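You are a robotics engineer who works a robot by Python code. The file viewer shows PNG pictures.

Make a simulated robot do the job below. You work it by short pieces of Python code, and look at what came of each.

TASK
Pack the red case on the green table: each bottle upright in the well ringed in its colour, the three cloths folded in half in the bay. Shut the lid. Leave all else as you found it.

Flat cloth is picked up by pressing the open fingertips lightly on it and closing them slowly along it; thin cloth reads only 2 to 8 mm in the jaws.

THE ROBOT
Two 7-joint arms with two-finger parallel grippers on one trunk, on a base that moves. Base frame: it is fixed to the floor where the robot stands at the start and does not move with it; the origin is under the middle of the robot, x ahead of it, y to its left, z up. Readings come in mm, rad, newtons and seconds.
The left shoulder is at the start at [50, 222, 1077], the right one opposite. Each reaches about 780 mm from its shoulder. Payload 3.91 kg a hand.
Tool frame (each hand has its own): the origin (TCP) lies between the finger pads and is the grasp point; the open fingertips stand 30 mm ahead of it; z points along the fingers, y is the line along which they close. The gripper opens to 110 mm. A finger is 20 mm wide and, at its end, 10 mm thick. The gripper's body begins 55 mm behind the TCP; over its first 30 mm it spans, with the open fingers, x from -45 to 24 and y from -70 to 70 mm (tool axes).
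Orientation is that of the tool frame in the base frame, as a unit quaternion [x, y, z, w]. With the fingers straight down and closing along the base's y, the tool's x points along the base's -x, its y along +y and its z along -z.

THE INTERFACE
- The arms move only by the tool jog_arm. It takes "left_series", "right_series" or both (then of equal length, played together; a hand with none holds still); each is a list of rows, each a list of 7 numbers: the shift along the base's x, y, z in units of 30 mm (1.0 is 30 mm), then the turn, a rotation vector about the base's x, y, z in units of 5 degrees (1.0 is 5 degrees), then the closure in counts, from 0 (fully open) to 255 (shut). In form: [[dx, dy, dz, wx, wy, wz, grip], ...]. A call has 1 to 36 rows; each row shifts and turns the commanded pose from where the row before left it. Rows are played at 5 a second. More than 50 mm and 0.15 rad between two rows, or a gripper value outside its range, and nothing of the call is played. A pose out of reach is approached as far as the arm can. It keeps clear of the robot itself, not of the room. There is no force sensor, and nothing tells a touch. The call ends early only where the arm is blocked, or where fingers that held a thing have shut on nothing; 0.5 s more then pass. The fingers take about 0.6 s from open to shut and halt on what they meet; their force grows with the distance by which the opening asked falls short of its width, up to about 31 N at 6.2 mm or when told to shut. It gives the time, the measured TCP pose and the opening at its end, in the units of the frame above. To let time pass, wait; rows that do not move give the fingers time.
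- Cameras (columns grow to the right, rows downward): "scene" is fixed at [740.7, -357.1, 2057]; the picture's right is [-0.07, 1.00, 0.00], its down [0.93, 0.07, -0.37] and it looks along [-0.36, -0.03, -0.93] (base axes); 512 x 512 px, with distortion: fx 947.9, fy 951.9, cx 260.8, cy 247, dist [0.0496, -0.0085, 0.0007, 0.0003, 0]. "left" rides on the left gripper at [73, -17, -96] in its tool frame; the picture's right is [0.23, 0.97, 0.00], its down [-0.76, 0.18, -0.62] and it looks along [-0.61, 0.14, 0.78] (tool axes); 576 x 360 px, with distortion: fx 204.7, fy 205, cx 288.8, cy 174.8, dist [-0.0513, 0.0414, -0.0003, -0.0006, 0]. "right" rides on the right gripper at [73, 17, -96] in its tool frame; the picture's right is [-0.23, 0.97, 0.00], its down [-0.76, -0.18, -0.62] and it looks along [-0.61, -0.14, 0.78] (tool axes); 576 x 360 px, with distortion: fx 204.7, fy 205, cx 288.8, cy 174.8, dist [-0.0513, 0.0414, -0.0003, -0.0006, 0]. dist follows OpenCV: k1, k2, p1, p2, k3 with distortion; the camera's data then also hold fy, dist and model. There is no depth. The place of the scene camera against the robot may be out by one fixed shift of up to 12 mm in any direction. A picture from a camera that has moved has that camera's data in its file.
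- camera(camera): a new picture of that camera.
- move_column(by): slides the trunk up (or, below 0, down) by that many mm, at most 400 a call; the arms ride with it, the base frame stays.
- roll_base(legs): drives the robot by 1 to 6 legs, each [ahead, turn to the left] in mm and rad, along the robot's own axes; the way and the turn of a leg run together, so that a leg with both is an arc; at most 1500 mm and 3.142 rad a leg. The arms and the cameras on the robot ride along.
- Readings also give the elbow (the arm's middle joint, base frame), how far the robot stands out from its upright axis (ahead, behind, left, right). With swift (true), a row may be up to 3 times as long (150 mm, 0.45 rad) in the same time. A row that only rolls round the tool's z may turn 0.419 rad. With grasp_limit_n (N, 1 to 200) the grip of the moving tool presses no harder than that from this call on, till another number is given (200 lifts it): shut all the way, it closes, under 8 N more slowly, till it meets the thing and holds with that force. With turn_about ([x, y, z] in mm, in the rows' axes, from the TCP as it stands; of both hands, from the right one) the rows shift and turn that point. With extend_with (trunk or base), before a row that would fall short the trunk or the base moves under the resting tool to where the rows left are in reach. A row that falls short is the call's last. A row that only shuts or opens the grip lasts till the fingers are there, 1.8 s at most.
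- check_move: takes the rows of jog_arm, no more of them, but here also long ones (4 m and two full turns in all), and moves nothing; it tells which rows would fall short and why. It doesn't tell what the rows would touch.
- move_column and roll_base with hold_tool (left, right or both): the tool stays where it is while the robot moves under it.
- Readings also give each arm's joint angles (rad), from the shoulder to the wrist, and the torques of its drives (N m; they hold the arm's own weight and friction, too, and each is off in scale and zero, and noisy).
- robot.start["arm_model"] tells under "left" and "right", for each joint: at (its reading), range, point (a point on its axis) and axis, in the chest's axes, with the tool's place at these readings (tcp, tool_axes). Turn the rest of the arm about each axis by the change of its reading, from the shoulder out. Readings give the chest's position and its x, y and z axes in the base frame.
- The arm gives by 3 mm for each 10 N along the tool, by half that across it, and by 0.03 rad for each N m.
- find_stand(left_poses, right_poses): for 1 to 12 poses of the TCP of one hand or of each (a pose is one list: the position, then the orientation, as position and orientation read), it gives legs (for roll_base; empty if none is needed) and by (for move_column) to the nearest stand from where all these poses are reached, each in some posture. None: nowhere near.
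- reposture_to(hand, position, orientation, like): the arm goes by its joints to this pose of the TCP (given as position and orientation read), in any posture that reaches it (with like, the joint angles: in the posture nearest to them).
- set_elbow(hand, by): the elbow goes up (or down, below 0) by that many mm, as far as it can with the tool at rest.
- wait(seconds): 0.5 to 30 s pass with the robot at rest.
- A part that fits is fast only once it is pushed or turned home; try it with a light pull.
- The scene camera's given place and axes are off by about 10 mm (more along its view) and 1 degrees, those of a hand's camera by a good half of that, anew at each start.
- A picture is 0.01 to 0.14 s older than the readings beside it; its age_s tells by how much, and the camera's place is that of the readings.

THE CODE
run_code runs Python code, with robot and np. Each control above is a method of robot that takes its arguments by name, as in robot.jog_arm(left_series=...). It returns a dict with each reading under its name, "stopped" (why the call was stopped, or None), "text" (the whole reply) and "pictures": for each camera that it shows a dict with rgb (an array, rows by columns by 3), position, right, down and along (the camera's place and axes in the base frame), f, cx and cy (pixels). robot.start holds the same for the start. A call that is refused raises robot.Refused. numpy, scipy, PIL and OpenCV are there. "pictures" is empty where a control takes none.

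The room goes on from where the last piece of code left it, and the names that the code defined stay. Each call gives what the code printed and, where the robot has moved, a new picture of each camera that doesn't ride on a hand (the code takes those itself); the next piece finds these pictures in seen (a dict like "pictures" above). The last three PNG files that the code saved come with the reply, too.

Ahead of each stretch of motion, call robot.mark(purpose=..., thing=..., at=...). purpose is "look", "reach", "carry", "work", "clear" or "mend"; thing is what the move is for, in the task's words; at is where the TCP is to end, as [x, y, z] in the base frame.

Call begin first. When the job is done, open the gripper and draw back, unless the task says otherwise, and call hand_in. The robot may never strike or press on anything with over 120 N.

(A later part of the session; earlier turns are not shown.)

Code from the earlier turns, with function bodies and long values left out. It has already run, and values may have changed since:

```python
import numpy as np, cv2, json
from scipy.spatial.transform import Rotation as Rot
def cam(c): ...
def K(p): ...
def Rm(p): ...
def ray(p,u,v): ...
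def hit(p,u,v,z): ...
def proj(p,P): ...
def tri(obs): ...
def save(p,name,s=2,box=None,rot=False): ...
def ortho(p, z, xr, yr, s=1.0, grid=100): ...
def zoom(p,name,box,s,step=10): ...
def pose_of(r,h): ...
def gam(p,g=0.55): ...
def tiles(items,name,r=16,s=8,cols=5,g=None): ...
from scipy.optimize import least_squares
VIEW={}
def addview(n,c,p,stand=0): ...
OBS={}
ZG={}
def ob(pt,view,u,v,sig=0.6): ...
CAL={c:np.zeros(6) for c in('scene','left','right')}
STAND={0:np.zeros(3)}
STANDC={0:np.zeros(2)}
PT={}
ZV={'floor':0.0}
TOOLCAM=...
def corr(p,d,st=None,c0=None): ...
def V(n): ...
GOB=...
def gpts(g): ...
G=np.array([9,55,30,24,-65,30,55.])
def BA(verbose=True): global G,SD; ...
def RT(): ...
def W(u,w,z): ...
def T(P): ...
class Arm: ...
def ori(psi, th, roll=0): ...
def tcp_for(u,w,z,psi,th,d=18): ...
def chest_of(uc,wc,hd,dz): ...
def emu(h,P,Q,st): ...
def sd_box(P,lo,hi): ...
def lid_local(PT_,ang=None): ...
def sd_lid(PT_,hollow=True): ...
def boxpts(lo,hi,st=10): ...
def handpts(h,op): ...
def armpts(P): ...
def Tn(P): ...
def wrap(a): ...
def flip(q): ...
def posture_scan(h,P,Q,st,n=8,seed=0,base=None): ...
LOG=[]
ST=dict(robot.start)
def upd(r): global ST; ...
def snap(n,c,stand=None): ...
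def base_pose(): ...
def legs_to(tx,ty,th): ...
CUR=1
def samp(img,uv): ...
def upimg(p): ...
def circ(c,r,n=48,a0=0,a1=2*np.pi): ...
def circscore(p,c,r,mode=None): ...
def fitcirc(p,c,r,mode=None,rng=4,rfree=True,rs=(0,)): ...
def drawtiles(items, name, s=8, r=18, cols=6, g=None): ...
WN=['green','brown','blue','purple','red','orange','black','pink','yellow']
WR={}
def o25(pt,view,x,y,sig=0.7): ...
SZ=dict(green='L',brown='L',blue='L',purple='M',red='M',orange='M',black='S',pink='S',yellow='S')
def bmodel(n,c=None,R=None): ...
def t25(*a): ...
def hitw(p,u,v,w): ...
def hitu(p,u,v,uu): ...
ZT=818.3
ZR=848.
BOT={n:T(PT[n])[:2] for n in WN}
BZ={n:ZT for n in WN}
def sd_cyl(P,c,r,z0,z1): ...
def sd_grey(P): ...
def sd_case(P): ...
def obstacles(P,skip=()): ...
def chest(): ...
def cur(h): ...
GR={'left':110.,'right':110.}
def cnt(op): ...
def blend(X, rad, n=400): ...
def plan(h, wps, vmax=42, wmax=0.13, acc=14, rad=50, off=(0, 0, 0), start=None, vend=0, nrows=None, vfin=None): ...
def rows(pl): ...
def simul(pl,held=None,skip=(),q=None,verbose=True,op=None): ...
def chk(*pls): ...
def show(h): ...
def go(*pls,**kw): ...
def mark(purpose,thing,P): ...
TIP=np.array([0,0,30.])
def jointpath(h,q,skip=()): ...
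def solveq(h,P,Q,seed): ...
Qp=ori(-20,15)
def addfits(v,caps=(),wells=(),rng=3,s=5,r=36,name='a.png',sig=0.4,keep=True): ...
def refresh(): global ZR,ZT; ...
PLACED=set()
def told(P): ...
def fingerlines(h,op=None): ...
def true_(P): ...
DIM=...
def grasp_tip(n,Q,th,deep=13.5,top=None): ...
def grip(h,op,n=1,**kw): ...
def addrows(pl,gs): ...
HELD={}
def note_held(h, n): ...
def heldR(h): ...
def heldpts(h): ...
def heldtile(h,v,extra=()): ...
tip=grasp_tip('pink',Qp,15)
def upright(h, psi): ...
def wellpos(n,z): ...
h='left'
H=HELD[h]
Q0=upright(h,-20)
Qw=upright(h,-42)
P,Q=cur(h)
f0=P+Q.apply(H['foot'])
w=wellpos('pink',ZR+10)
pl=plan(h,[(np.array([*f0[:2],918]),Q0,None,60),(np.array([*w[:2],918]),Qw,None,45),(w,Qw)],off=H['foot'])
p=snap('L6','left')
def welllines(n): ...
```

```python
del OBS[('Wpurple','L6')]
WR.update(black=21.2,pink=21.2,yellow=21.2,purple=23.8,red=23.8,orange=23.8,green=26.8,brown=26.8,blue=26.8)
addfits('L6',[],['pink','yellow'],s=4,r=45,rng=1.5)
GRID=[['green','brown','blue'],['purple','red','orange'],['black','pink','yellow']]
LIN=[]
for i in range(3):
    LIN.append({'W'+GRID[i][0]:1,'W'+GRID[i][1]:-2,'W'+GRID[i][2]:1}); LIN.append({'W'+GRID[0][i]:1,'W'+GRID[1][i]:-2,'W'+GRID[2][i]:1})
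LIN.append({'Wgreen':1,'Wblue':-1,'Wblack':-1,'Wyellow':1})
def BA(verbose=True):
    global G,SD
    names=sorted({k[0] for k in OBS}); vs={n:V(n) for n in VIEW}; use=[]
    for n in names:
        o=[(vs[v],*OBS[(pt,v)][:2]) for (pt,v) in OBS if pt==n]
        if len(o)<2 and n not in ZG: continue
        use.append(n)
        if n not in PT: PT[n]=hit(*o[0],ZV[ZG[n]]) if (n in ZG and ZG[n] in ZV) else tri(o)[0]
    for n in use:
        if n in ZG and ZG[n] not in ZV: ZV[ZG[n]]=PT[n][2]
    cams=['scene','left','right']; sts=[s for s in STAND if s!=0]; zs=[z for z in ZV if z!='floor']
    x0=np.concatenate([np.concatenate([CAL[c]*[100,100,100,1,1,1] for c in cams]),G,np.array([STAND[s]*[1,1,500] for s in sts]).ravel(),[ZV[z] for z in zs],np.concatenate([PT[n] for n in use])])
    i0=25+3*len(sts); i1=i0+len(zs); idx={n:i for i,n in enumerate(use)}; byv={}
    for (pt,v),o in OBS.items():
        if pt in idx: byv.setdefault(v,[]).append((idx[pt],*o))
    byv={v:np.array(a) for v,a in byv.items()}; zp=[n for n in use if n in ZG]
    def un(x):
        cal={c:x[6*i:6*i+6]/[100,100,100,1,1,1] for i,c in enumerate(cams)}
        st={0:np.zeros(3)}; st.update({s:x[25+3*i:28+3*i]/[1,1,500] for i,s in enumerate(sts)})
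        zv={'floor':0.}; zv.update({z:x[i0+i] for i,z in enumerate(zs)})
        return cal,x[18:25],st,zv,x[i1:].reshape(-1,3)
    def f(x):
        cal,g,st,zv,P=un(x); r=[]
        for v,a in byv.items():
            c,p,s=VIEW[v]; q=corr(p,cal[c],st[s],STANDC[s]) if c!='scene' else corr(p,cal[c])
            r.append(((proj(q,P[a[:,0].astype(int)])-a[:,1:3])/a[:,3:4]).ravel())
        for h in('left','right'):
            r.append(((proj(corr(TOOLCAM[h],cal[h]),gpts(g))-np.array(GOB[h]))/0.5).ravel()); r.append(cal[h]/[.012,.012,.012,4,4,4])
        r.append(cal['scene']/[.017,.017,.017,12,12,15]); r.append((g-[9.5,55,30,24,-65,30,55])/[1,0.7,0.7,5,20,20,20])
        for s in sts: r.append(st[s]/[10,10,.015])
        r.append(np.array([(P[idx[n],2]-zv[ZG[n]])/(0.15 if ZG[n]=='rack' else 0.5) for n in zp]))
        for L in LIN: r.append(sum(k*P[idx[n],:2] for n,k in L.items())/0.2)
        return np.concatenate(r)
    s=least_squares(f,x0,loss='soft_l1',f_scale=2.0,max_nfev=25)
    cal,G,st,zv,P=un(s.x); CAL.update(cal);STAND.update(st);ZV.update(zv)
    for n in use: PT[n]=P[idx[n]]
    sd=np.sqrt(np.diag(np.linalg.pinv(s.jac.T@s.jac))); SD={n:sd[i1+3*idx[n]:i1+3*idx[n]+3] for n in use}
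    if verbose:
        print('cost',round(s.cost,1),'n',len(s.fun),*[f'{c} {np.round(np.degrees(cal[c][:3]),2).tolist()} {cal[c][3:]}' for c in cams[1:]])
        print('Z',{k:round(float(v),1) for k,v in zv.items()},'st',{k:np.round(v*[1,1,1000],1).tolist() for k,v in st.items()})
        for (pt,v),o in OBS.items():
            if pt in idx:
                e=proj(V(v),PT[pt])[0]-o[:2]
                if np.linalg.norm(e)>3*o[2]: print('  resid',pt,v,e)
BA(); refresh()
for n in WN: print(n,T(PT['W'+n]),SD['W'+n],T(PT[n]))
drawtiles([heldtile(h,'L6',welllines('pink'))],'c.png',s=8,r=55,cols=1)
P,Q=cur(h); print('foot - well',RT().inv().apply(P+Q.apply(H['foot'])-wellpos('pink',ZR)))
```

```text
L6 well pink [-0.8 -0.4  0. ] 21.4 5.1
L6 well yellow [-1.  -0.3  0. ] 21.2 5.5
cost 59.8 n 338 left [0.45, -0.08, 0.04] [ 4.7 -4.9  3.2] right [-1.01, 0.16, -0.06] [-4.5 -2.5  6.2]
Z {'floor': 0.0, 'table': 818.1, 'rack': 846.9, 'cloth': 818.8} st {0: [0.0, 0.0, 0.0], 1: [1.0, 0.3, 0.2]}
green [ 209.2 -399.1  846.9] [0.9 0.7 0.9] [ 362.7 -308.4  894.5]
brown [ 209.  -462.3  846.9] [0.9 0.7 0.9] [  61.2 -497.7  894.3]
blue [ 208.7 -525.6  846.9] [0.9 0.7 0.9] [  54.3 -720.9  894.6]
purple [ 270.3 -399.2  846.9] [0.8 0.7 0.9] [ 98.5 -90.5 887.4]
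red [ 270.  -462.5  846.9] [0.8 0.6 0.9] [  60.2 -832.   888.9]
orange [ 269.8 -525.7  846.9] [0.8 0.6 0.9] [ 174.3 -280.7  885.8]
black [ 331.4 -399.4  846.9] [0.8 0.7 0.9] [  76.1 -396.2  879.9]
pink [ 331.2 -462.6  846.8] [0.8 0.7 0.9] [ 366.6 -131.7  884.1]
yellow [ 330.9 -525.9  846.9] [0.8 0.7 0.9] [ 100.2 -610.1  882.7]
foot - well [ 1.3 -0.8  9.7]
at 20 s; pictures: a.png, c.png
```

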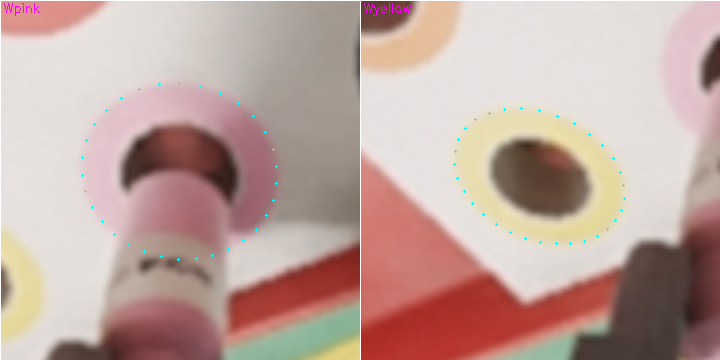

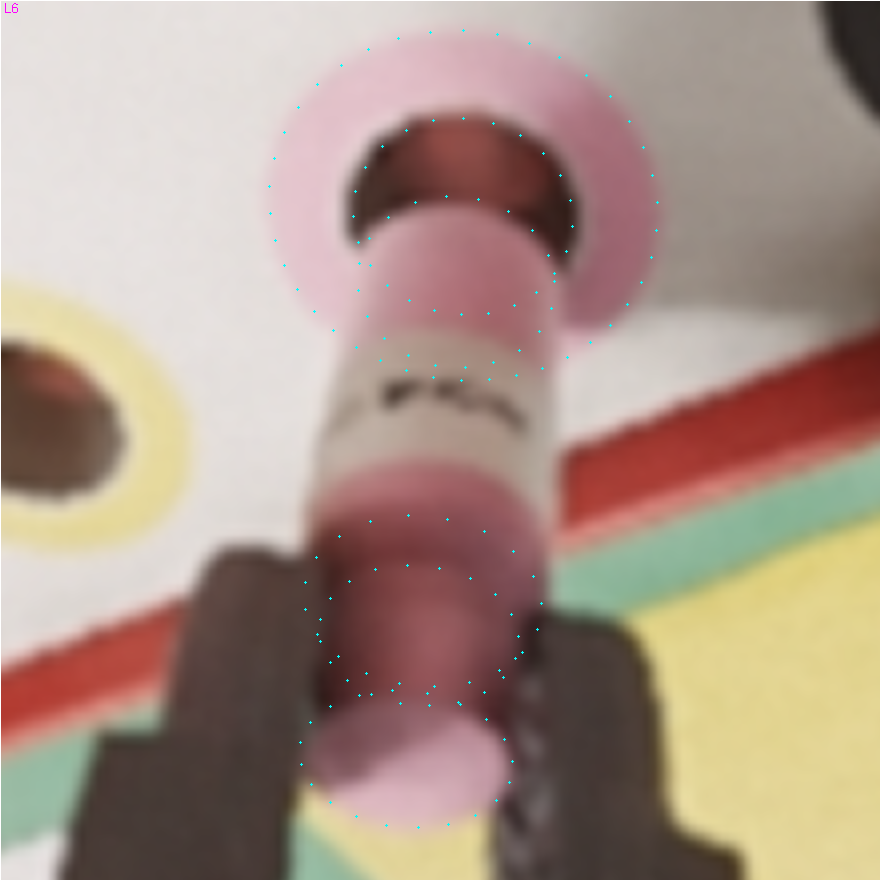

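```python
print('bay floor corner',t25(('L6',285,478),('L2',336,262)),t25(('L6',285,478),('R2',756,398)))
print('rim corner',t25(('L6',262,521),('L2',318,272),('R2',750,412)))
w=wellpos('pink',ZR+4); w2=wellpos('pink',ZT+5.5)
pl=plan(h,[(w,Qw,None,4),(w2,Qw)],off=H['foot'],vmax=12,acc=6)
simul(pl,skip=('pink',),op=17)
r=go(pl)
p=snap('L7','left'); drawtiles([heldtile(h,'L7',welllines('pink'))],'c.png',s=8,r=55,cols=1)
print(ST['left_joint torques'],LOG[-2]['left_joint torques'])
```

```text
bay floor corner (array([ 364.3, -866.6,  823.5]), array([2.6, 2.6])) (array([ 361. , -850.5,  831.2]), array([3.7, 3.7]))
rim corner (array([ 364.5, -861.5,  860. ]), array([1.1, 1.6, 1.2]))
 left rows 5 ikerr 0.2 margin (0.48, 2, 5) q [1.4, 0.08, -1.83, 1.01, 1.49, -0.99, 0.3] elbow [ 123.9 -207.7 1183.8]
   ['fing-case:17@5']
 left t=21.5 tcp [ 325.6 -459.2  910.5] w 16.8 q [1.398, 0.084, -1.822, 1.007, 1.484, -1.002, 0.297] elbow [ 124.2 -207.  1183. ] chestz 1239.7
   off by [-0.2  0.   2.1] [ 0.   0.  -0.1]
[13.56, -0.5, 4.24, 0.23, -0.12, 0.3, -0.02] [15.17, -0.69, 5.1, -0.44, 0.06, 0.29, -0.08]
at 22 s; pictures: scene, c.png
```

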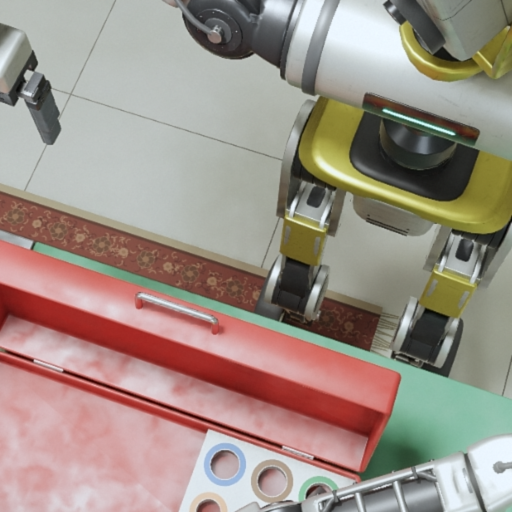

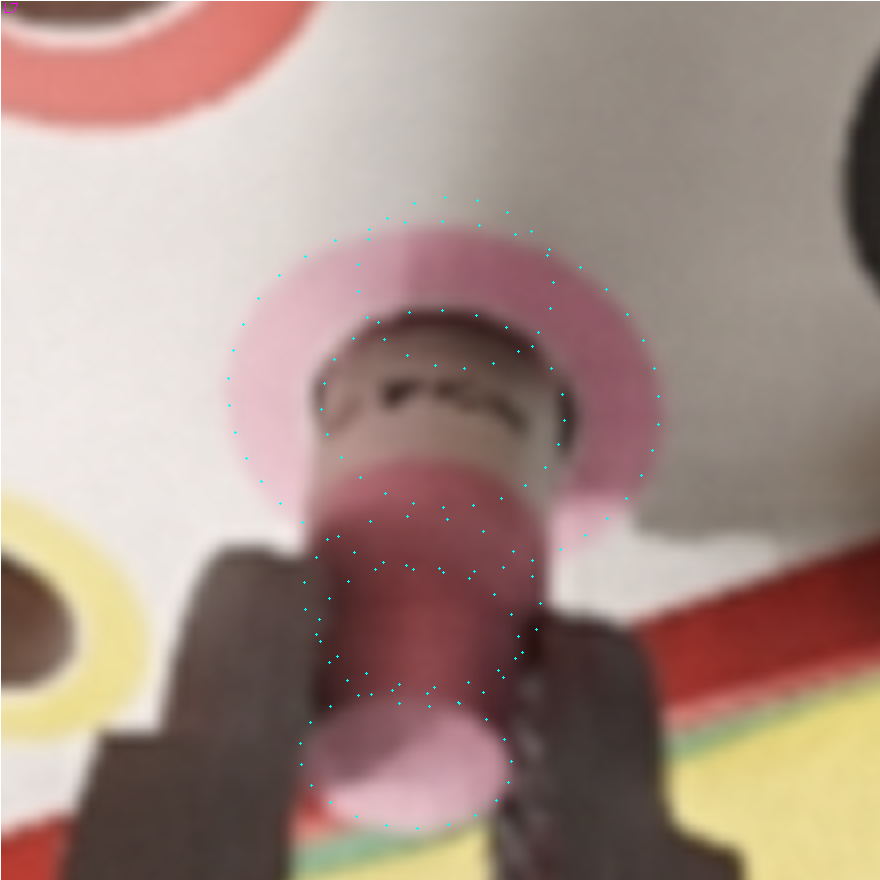

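```python
FLOOR=8.0
def placed(n):
    PLACED.add(n); BOT[n]=T(PT['W'+n])[:2]; BZ[n]=ZT+FLOOR
def tipnow(h): P,Q=cur(h); return P+Q.apply(TIP)
def prerows(pl,gs):
    # rows of grip only ahead of the plan
    n=len(gs); pl['P']=np.vstack([np.repeat(pl['P'][:1],n,0),pl['P']]); pl['Q']=Rot.concatenate([pl['Q'][0]]*n+[pl['Q']]); pl['g']=np.concatenate([[pl['g'][0]],gs,pl['g'][1:]]); return pl
placed('pink')
Qo=ori(-50,15); tip=grasp_tip('orange',Qo,15); t0=tipnow(h); P,Q=cur(h)
pl=plan(h,[(t0+[0,0,50],Q,34,30),(W(270,-310,945),Qo,42,70),(tip-Qo.apply([0,0,55]),Qo,42,20),(tip-Qo.apply([0,0,32]),Qo,42)],off=TIP,start=(P,Q,34))
simul(pl); chk(pl)
```

```text
left rows 13 ikerr 0.2 margin (0.4, 4, 11) q [1.52, 0.93, -1.96, 2.1, 1.2, -0.98, 0.45] elbow [  34.2   18.7 1221.9]
   ['fing-pink:6@0', 'fing-case:17@0', 'fing-orange:20@13']
  check: every row is in reach
at 22 s; pictures: scene
```

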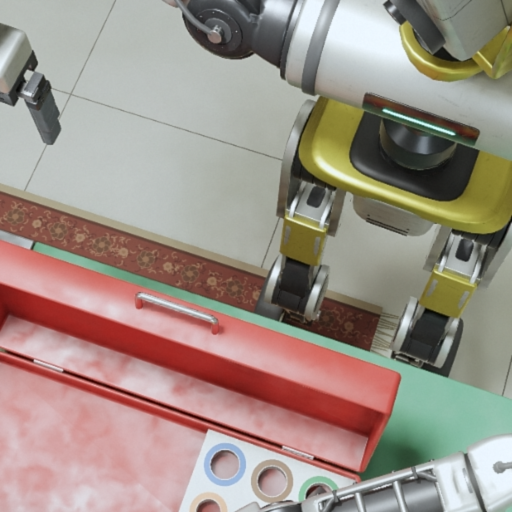

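```python
mark('clear','pink bottle',cur(h)[0]); grip(h,34)
mark('reach','orange bottle',tip-Qo.apply(TIP))
r=go(pl)
p=snap('L8','left'); save(p,'b.png',2)
addfits('L8',['orange'],[],s=6,r=45,rng=4)
```

```text
left t=22.1 tcp [ 325.7 -459.4  908.3] w 33.6 q [1.395, 0.082, -1.824, 1.005, 1.482, -1.0, 0.297] elbow [ 123.5 -208.2 1182. ] chestz 1239.5
 left t=25.1 tcp [ 163.6 -269.6  933. ] w 41.2 q [1.515, 0.923, -1.963, 2.096, 1.185, -0.981, 0.463] elbow [  35.2   17.6 1222. ] chestz 1240.4
   off by [-0.4  0.4 -1.8] [ 0.3 -0.   0.2]
L8 cap orange [ 2.3 -4.2  0. ] 11.0 9.4
at 25 s; pictures: scene, b.png, a.png
```

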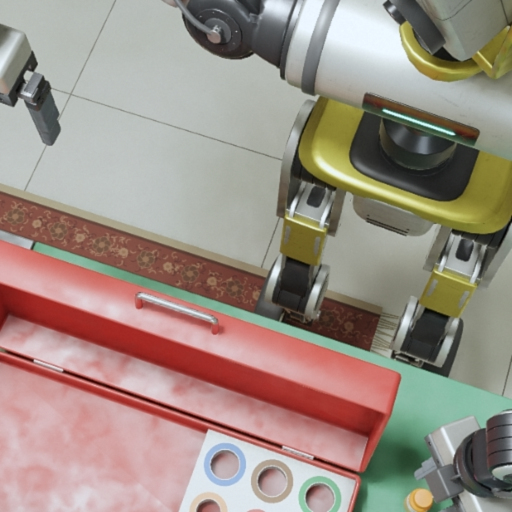

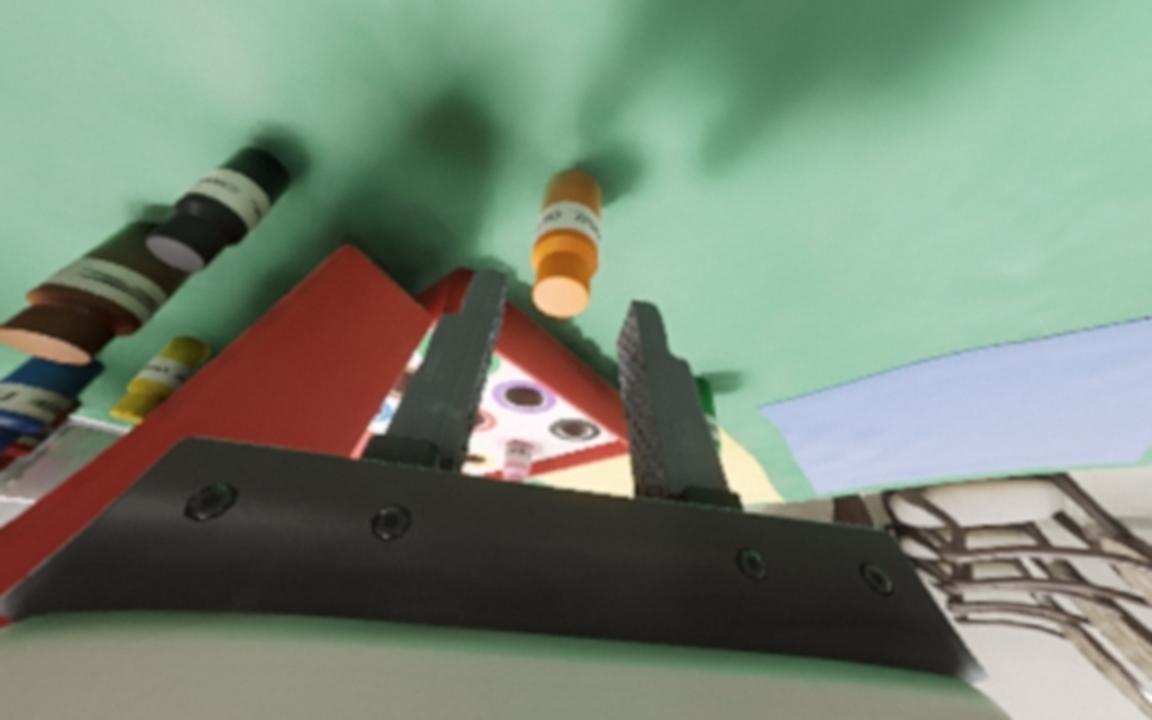

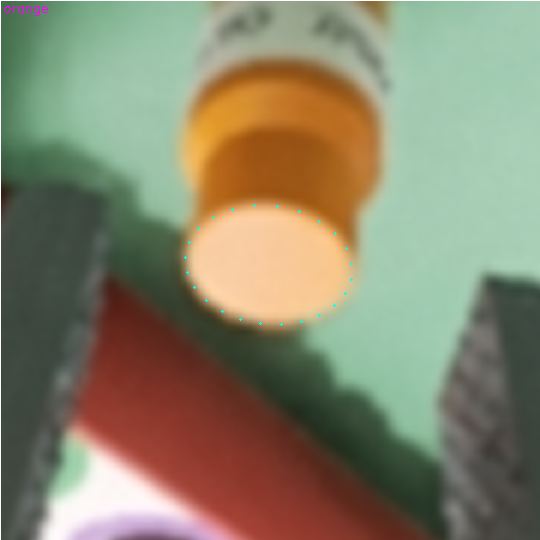

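```python
DIM['M']['rc']=10.9
addfits('L8',['black','brown'],['purple','black'],s=4,r=45,rng=8)
ob('lidBL','L8',174.2,121.8,1.0)
BA(); refresh()
for n in WN: print(n,T(PT[n]),SD[n])
print(T(PT['lidBL']))
drawtiles([(V('L8'),PT[n]-[0,0,30],bmodel(n),n) for n in('orange','black','brown','yellow')],'b.png',s=7,r=50,cols=2,g=0.7)
```

```text
L8 cap black [-0.5 -5.1  0. ] 8.8 7.7
L8 cap brown [2.1 0.2 0. ] 11.9 8.2
L8 well purple [ 0.7 -2.   0. ] 23.2 7.8
L8 well black [ 1.2 -1.9  0. ] 20.6 13.2
cost 70.6 n 350 left [0.47, -0.06, 0.02] [ 4.6 -4.7  2.5] right [-1.02, 0.18, -0.07] [-4.5 -2.3  5.6]
Z {'floor': 0.0, 'table': 819.2, 'rack': 847.7, 'cloth': 819.5} st {0: [0.0, 0.0, 0.0], 1: [0.2, 0.9, -0.4]}
  resid brown R2 [-0.8  2.2]
green [ 361.5 -308.2  895.1] [0.9 1.  1. ]
brown [  61.8 -498.2  894.4] [0.6 0.5 0.8]
blue [  53.2 -720.3  896.5] [1.4 1.4 3.2]
purple [ 97.5 -91.1 888.8] [1.4 1.3 2. ]
red [  59.3 -831.2  890.5] [1.3 2.  3.1]
orange [ 172.7 -281.8  889.7] [0.8 0.7 1. ]
black [  74.7 -396.1  883.2] [0.7 0.7 1. ]
pink [ 365.4 -131.6  884.6] [1.5 0.8 1.6]
yellow [  98.9 -609.9  884.7] [2.  1.1 3.6]
[ 115.3 -357.4  862. ]
at 25 s; pictures: a.png, b.png
```

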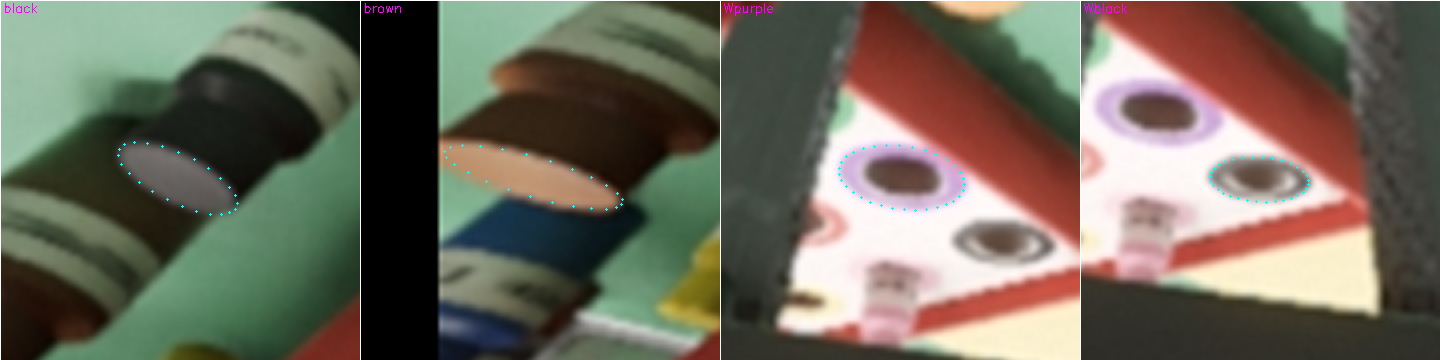

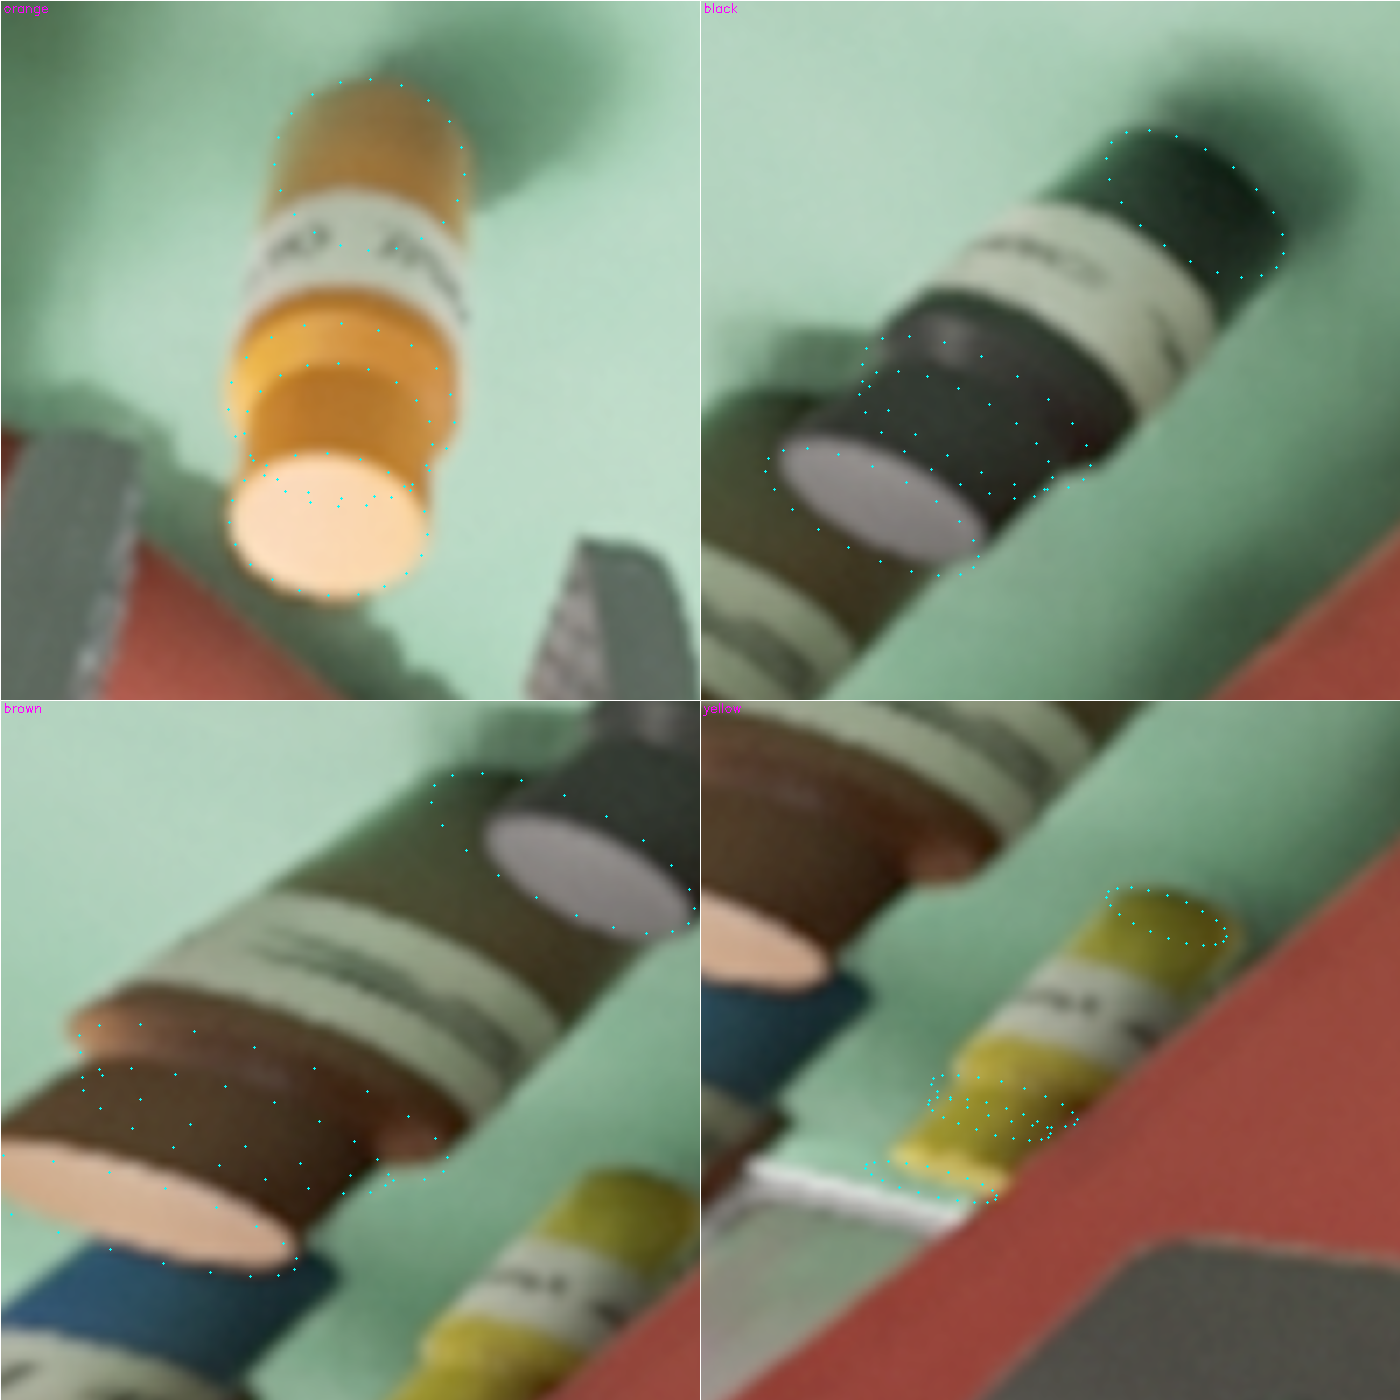

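```python
for n in WN: ZG[n]='top'+SZ[n]
u,v=proj(V('L8'),PT['yellow']-[0,0,30])[0]; ob('yellow','L8',round(u)-50+255/7,round(v)-50+473/7,0.6)
BA(False); refresh(); print({k:round(v,1) for k,v in ZV.items()})
for s_ in 'LMS': DIM[s_]['h']=ZV['top'+s_]-ZT; DIM[s_]['hc']=DIM[s_]['h']-14.5; DIM[s_]['hb']=DIM[s_]['h']-19
def pick(h,n,Q,th,op,**kw):
    tip=grasp_tip(n,Q,th,**kw); print('tip',T(tip))
    pl=plan(h,[(tip,Q,op)],off=TIP); simul(pl,skip=(n,))
    mark('reach',n+' bottle',tip-Q.apply(TIP))
    r=go(addrows(pl,[op,0]),grasp_limit_n=22); note_held(h,n); return r
pick(h,'orange',Qo,15,38)
snap('L9','left'); drawtiles([heldtile('left','L9',fingerlines('left'))],'a.png',s=7,r=55,cols=1)
H=HELD[h]; Q0=upright(h,-50); Qw=upright(h,-50); P,Q=cur(h); f0=P+Q.apply(H['foot']); w=wellpos('orange',ZR+10)
pl=plan(h,[(np.array([*f0[:2],885]),Q0,None,30),(W(265,-330,890),Qw,None,60),(np.array([*w[:2],890]),Qw,None,25),(w,Qw)],off=H['foot'])
simul(pl,held=heldpts(h),skip=('orange',),op=22); chk(pl)
```

```text
{'floor': 0.0, 'table': np.float64(819.0), 'rack': np.float64(847.5), 'cloth': np.float64(819.3), 'topS': np.float64(883.1), 'topL': np.float64(894.5), 'topM': np.float64(889.4)}
tip [ 173.8 -283.8  878.5]
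 left rows 3 ikerr 0.2 margin (0.42, 4, 0) q [1.46, 0.87, -1.98, 2.03, 1.14, -0.93, 0.48] elbow [  45.2    6.7 1209.2]
   []
 left t=26.9 tcp [ 169.1 -278.   907.2] w 20.4 q [1.449, 0.873, -1.969, 2.03, 1.131, -0.934, 0.48] elbow [  44.2    7.5 1208. ] chestz 1240.4
   off by [ 0.3 -0.1 -0.3] [-0.1 -0.   0.2]
 foot in tool [17.1 -0.1 86.8]
 left rows 14 ikerr 0.3 margin (0.42, 4, 3) q [1.47, 0.02, -1.81, 1.21, 1.45, -1.06, 0.42] elbow [ 126.  -226.2 1205.1]
   ['held-table:-0@0', 'held-case:10@14', 'body-lid:27@13']
  check: every row is in reach
at 27 s; pictures: scene, a.png
```

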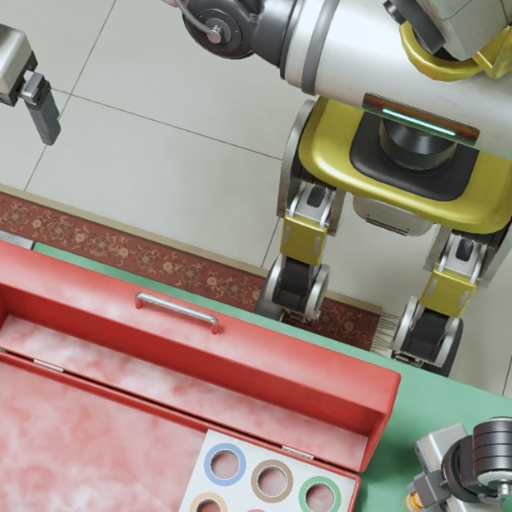

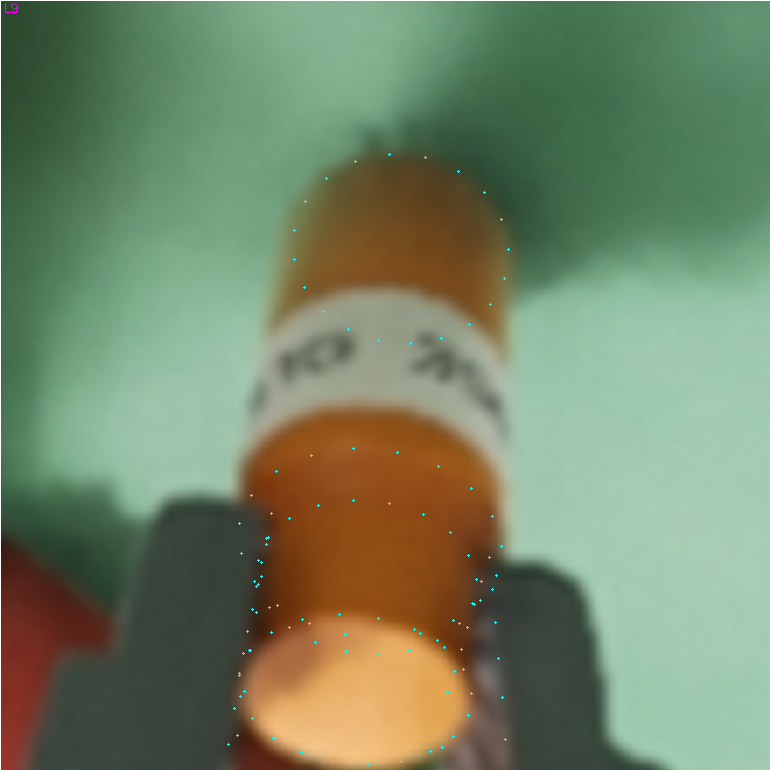

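```python
def welllines(n): 
    rh={'L':18.5,'M':15.5,'S':12.7}[SZ[n]]; return [circ(PT['W'+n],WR[n],40),circ(PT['W'+n],rh,24)]
mark('carry','orange bottle',wellpos('orange',ZT+FLOOR)-Qw.apply(H['foot']))
r=go(pl)
p=snap('L10','left'); save(p,'b.png',2)
drawtiles([heldtile(h,'L10',welllines('orange'))],'c.png',s=7,r=60,cols=1)
addfits('L10',[],['orange','blue','red','yellow'],s=4,r=45,rng=1.5)
P,Q=cur(h); print('foot - well',RT().inv().apply(P+Q.apply(H['foot'])-wellpos('orange',ZR)))
```

```text
left t=30.2 tcp [ 264.5 -521.8  945.6] w 20.4 q [1.482, 0.017, -1.833, 1.21, 1.47, -1.047, 0.415] elbow [ 126.6 -227.1 1208. ] chestz 1239.3
   off by [-0.2 -0.3 -0.2] [-0.1  0.  -0.3]
L10 well orange [ 0.8 -0.3  0. ] 24.0 7.6
L10 well blue [0.4 0.2 0. ] 26.8 6.6
L10 well red [0.7 0.5 0. ] 23.8 11.6
L10 well yellow [0.8 0.3 0. ] 21.1 4.5
foot - well [-0.2 -0.5  9.9]
at 30 s; pictures: scene, b.png, c.png, a.png
```

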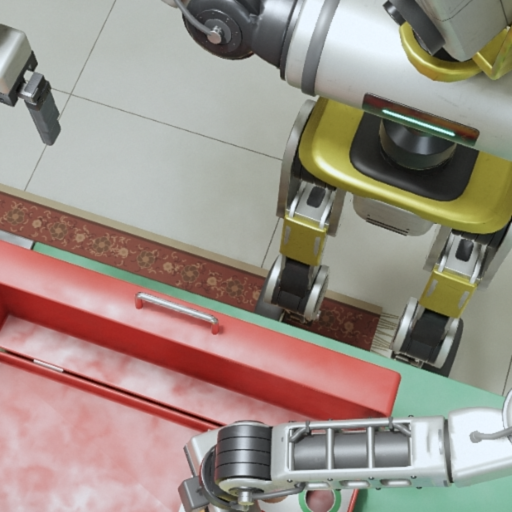

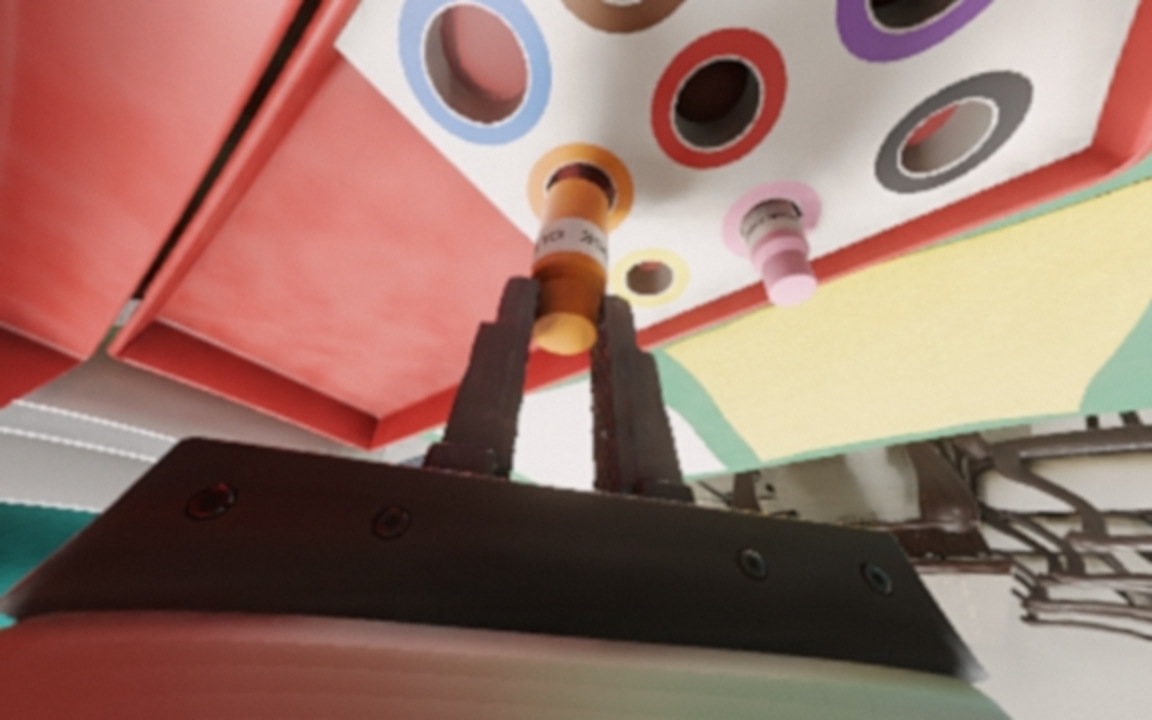

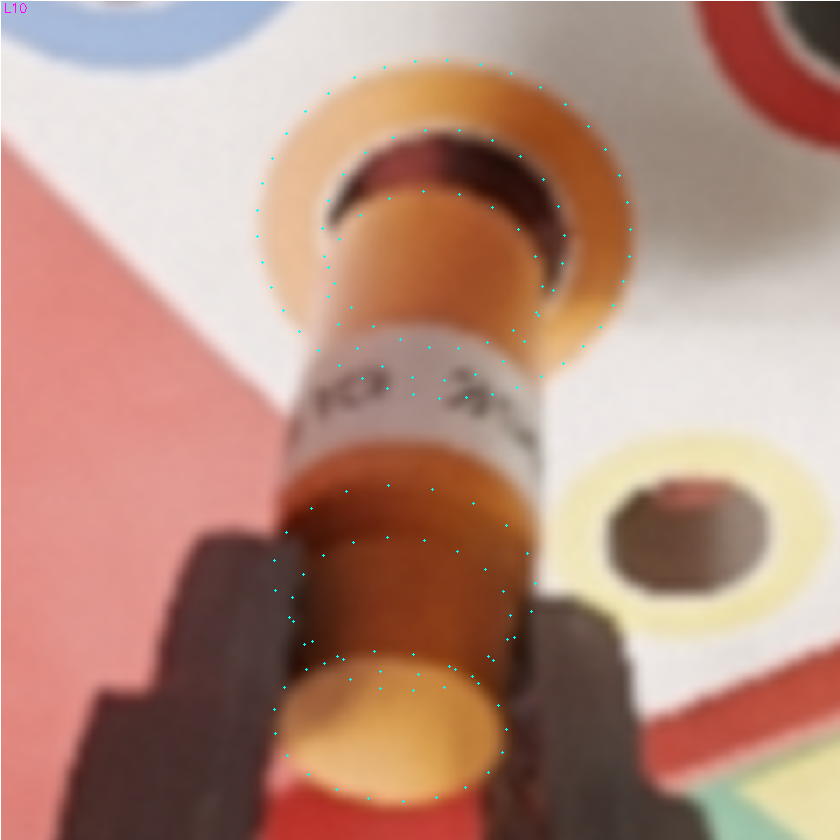

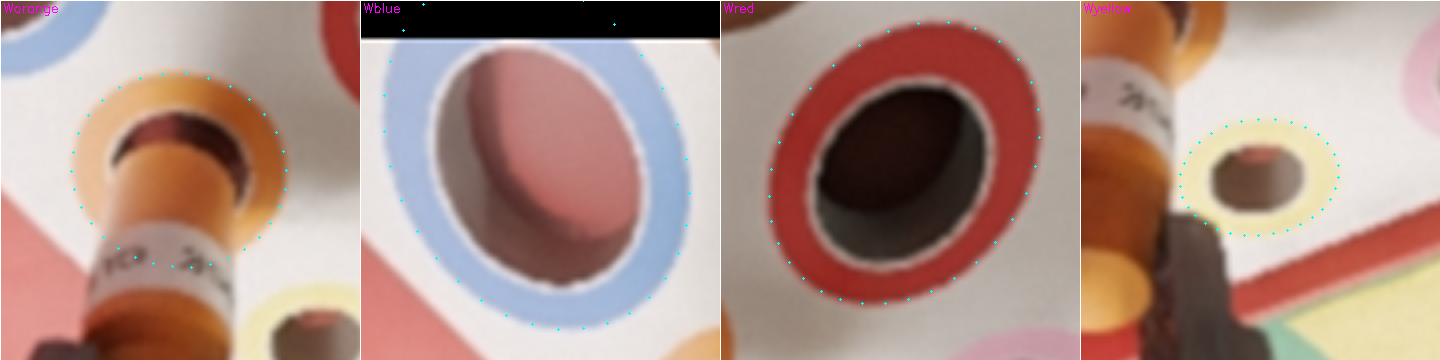

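```python
BA(False); refresh()
def insert(h,Qw,adj=(0,0,0),extra=0.3):
    H=HELD[h]; n=H['n']; a=RT().apply(adj)
    pl=plan(h,[(wellpos(n,ZR+4)+a,Qw,None,4),(wellpos(n,ZT+FLOOR+extra)+a,Qw)],off=H['foot'],vmax=12,acc=6)
    r=go(pl); P,Q=cur(h); return P[2]-pl['P'][-1][2]
def release(h,op):
    n=HELD[h]['n']; mark('clear',n+' bottle',cur(h)[0]); grip(h,op); placed(n)
dz=insert(h,Qw)
if dz<2.5: release(h,38)
for psi in(-80,-90,-100,-110,-120):
  for th in (10,15,20):
    Q=ori(psi,th); tip=W(*T(PT['Wgreen'])[:2],ZT+FLOOR+65); P=tip-Q.apply(TIP); f,b=handpts('left',44)
    print(psi,th,round(sd_lid(Tn(P+Q.apply(f))).min()),round(sd_lid(Tn(P+Q.apply(b))).min()),round(sd_lid(Tn(P+[0,0,45]+Q.apply(b))).min()),end=' | ')
  print()
Qg=ori(-60,15); tip=grasp_tip('green',Qg,15); t0=tipnow(h); P,Q=cur(h)
pl=plan(h,[(t0+[0,0,55],Q,38,35),(tip-Qg.apply([0,0,60]),Qg,46,25),(tip-Qg.apply([0,0,32]),Qg,46)],off=TIP)
simul(pl); chk(pl)
```

```text
left t=31.4 tcp [ 265.8 -520.5  915.9] w 20.4 q [1.421, 0.002, -1.852, 1.155, 1.435, -1.009, 0.405] elbow [ 123.7 -232.  1189. ] chestz 1239.3
   off by [0.6 1.1 0.8] [-0.   0.   0.2]
 left t=32.0 tcp [ 265.8 -520.5  915.7] w 38.4 q [1.421, 0.002, -1.852, 1.155, 1.435, -1.009, 0.405] elbow [ 123.7 -232.  1189. ] chestz 1239.3
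-80 10 20 5 11 | -80 15 19 -1 6 | -80 20 18 0 4 | 
-90 10 20 6 14 | -90 15 20 5 14 | -90 20 19 5 13 | 
-100 10 22 12 20 | -100 15 21 11 20 | -100 20 20 12 20 | 
-110 10 23 16 23 | -110 15 22 16 24 | -110 20 22 16 24 | 
-120 10 23 17 24 | -120 15 24 18 25 | -120 20 24 18 26 | 
 left rows 12 ikerr 0.2 margin (0.4, 2, 0) q [1.45, 0.49, -1.75, 1.14, 1.67, -1.06, -0.38] elbow [ 105.8  -88.6 1202. ]
   ['fing-orange:6@0', 'fing-green:22@12']
  check: every row is in reach
at 32 s; pictures: scene
```

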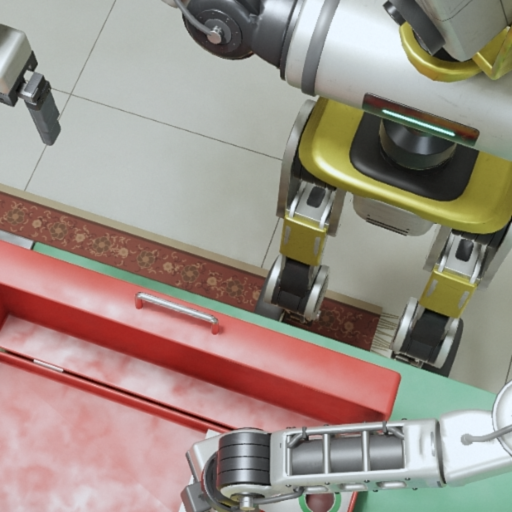

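```python
CMD={}
_plan=plan
def plan(h,wps,start=None,**kw):
    if start is None and h in CMD: start=(*CMD[h],GR[h])
    return _plan(h,wps,start=start,**kw)
def go(*pls,free=True,**kw):
    r=upd(robot.jog_arm(**{p['h']+'_series':rows(p) for p in pls},**kw))
    for p in pls:
        hh=p['h']; GR[hh]=float(p['g'][-1]); show(hh); P,Q=cur(hh); e=P-p['P'][-1]; er=(Q*p['Q'][-1].inv()).as_rotvec()
        print('   off by',RT().inv().apply(e),np.degrees(er))
        k=(0.35 if free else 0) if (not r.get('stopped') and np.linalg.norm(e)<6) else 1
        CMD[hh]=(p['P'][-1]+k*e,Rot.from_rotvec(k*er)*p['Q'][-1])
    for k in r:
        if 'short' in k or 'block' in k: print(k,r[k])
    return r
def insert(h,Qw,adj=(0,0,0),extra=0.3):
    H=HELD[h]; n=H['n']; a=RT().apply(adj)
    pl=plan(h,[(wellpos(n,ZR+4)+a,Qw,None,4),(wellpos(n,ZT+FLOOR+extra)+a,Qw)],off=H['foot'],vmax=12,acc=6)
    r=go(pl,free=False); P,Q=cur(h); return P[2]-pl['P'][-1][2]
mark('reach','green bottle',tip-Qg.apply(TIP))
r=go(pl); CMD[h]=cur(h)
p=snap('L11','left'); save(p,'b.png',2)
addfits('L11',['green'],[],s=6,r=45,rng=3)
```

```text
left t=34.9 tcp [ 354.2 -297.   943.4] w 45.2 q [1.435, 0.492, -1.731, 1.141, 1.649, -1.075, -0.375] elbow [ 105.6  -88.7 1200. ] chestz 1239.5
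   off by [-0.7 -0.4  0. ] [ 0.3 -0.  -0.1]
L11 cap green [ 0.3 -1.   0. ] 12.9 6.5
at 35 s; pictures: scene, b.png, a.png
```

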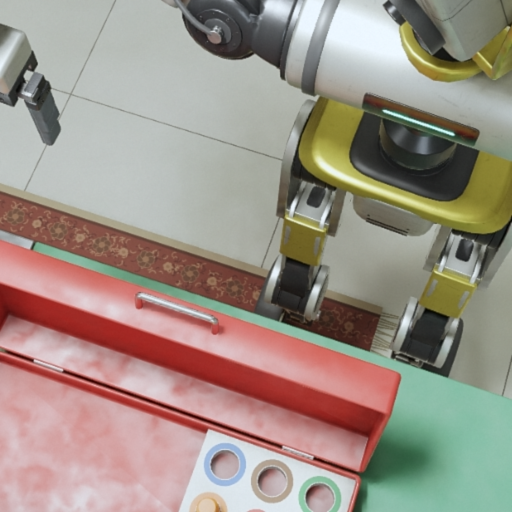

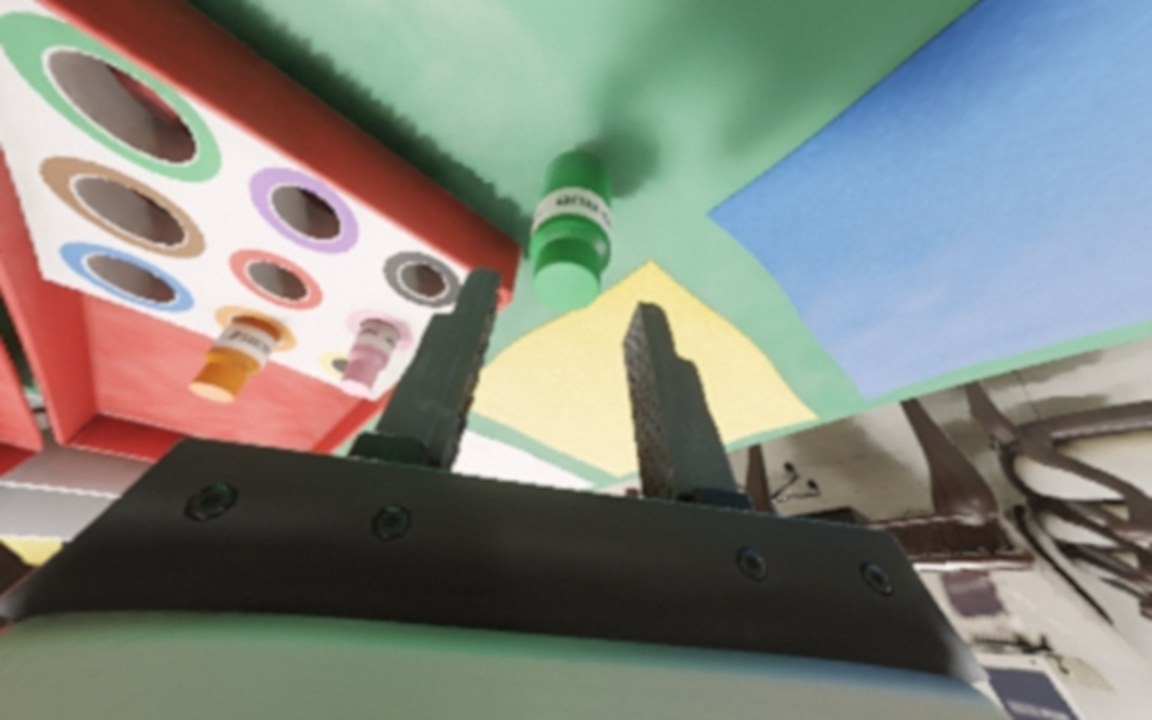

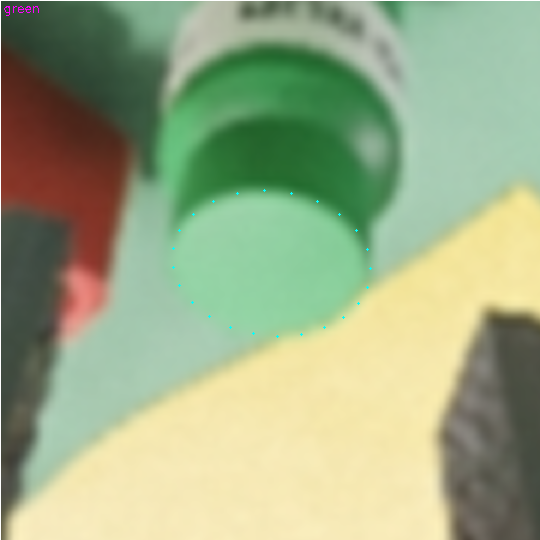

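```python
addfits('L11',[],['brown','purple','red','blue'],s=4,r=45,rng=2)
BA(False); refresh()
pick(h,'green',Qg,15,42)
H=HELD[h]; Q0=upright(h,-62); Qw=upright(h,-112); P,Q=cur(h); f0=P+Q.apply(H['foot']); w=wellpos('green',ZR+10)
pl=plan(h,[(np.array([*f0[:2],888]),Q0,None,30),(W(250,-345,890),upright(h,-100),None,50),(np.array([*w[:2],888]),Qw,None,20),(w,Qw)],off=H['foot'])
b=simul(pl,held=heldpts(h),skip=('green',),op=26); t=chk(pl)
def safe(b,lim=8,ign=(('held','table'),('held','case'))): return all(v[0]>=lim for k,v in b.items() if k not in ign)
if 23<ST['left_gripper_width']<28 and safe(b) and 'every row' in t:
    mark('carry','green bottle',wellpos('green',ZT+FLOOR)-Qw.apply(H['foot']))
    r=go(pl)
    p=snap('L12','left'); save(p,'b.png',2)
    drawtiles([heldtile(h,'L12',welllines('green'))],'c.png',s=7,r=60,cols=1)
    addfits('L12',[],['green','purple','brown','red'],s=4,r=45,rng=1.5)
    P,Q=cur(h); print('foot - well',RT().inv().apply(P+Q.apply(H['foot'])-wellpos('green',ZR)))
```

```text
L11 well brown [-0.2  0.6  0. ] 26.4 11.1
L11 well purple [-0.4 -0.3  0. ] 23.5 8.2
L11 well red [-0.4  0.5  0. ] 23.3 10.4
L11 well blue [-0.2  1.3  0. ] 26.3 9.6
tip [ 362.9 -311.   883.8]
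 left rows 3 ikerr 0.4 margin (0.83, 3, 0) q [1.38, 0.44, -1.74, 1.05, 1.65, -1.03, -0.41] elbow [ 108.1 -104.3 1182.4]
   ['fing-case:29@3']
 left t=36.7 tcp [ 359.1 -303.7  912.6] w 25.2 q [1.368, 0.442, -1.723, 1.052, 1.637, -1.028, -0.415] elbow [ 107.3 -102.8 1181. ] chestz 1239.5
   off by [ 0.   0.6 -0.1] [-0.3 -0.2 -0.2]
 foot in tool [18.1 -0.4 92.1]
 left rows 14 ikerr 0.4 margin (0.79, 6, 11) q [1.43, 0.48, -1.73, 1.59, 1.64, -1.17, -0.82] elbow [ 107.2  -93.3 1198.9]
   ['held-table:0@0', 'held-case:10@14', 'body-lid:21@14', 'held-lid:26@13']
  check: every row is in reach
 left t=39.9 tcp [ 210.  -394.   951.5] w 25.2 q [1.454, 0.473, -1.752, 1.599, 1.656, -1.148, -0.817] elbow [ 108.1  -94.3 1203. ] chestz 1238.8
   off by [-0.6 -0.5  0.1] [-0.1  0.1  0.3]
L12 well green [-1.1 -0.5  0. ] 27.2 8.3
L12 well purple [-0.6 -0.1  0. ] 23.8 8.3
L12 well brown [-1.3  0.2  0. ] 27.0 6.1
L12 well red [-0.8  0.   0. ] 23.5 10.0
foot - well [-0.6 -0.6 10.1]
at 40 s; pictures: scene, b.png, c.png, a.png
```

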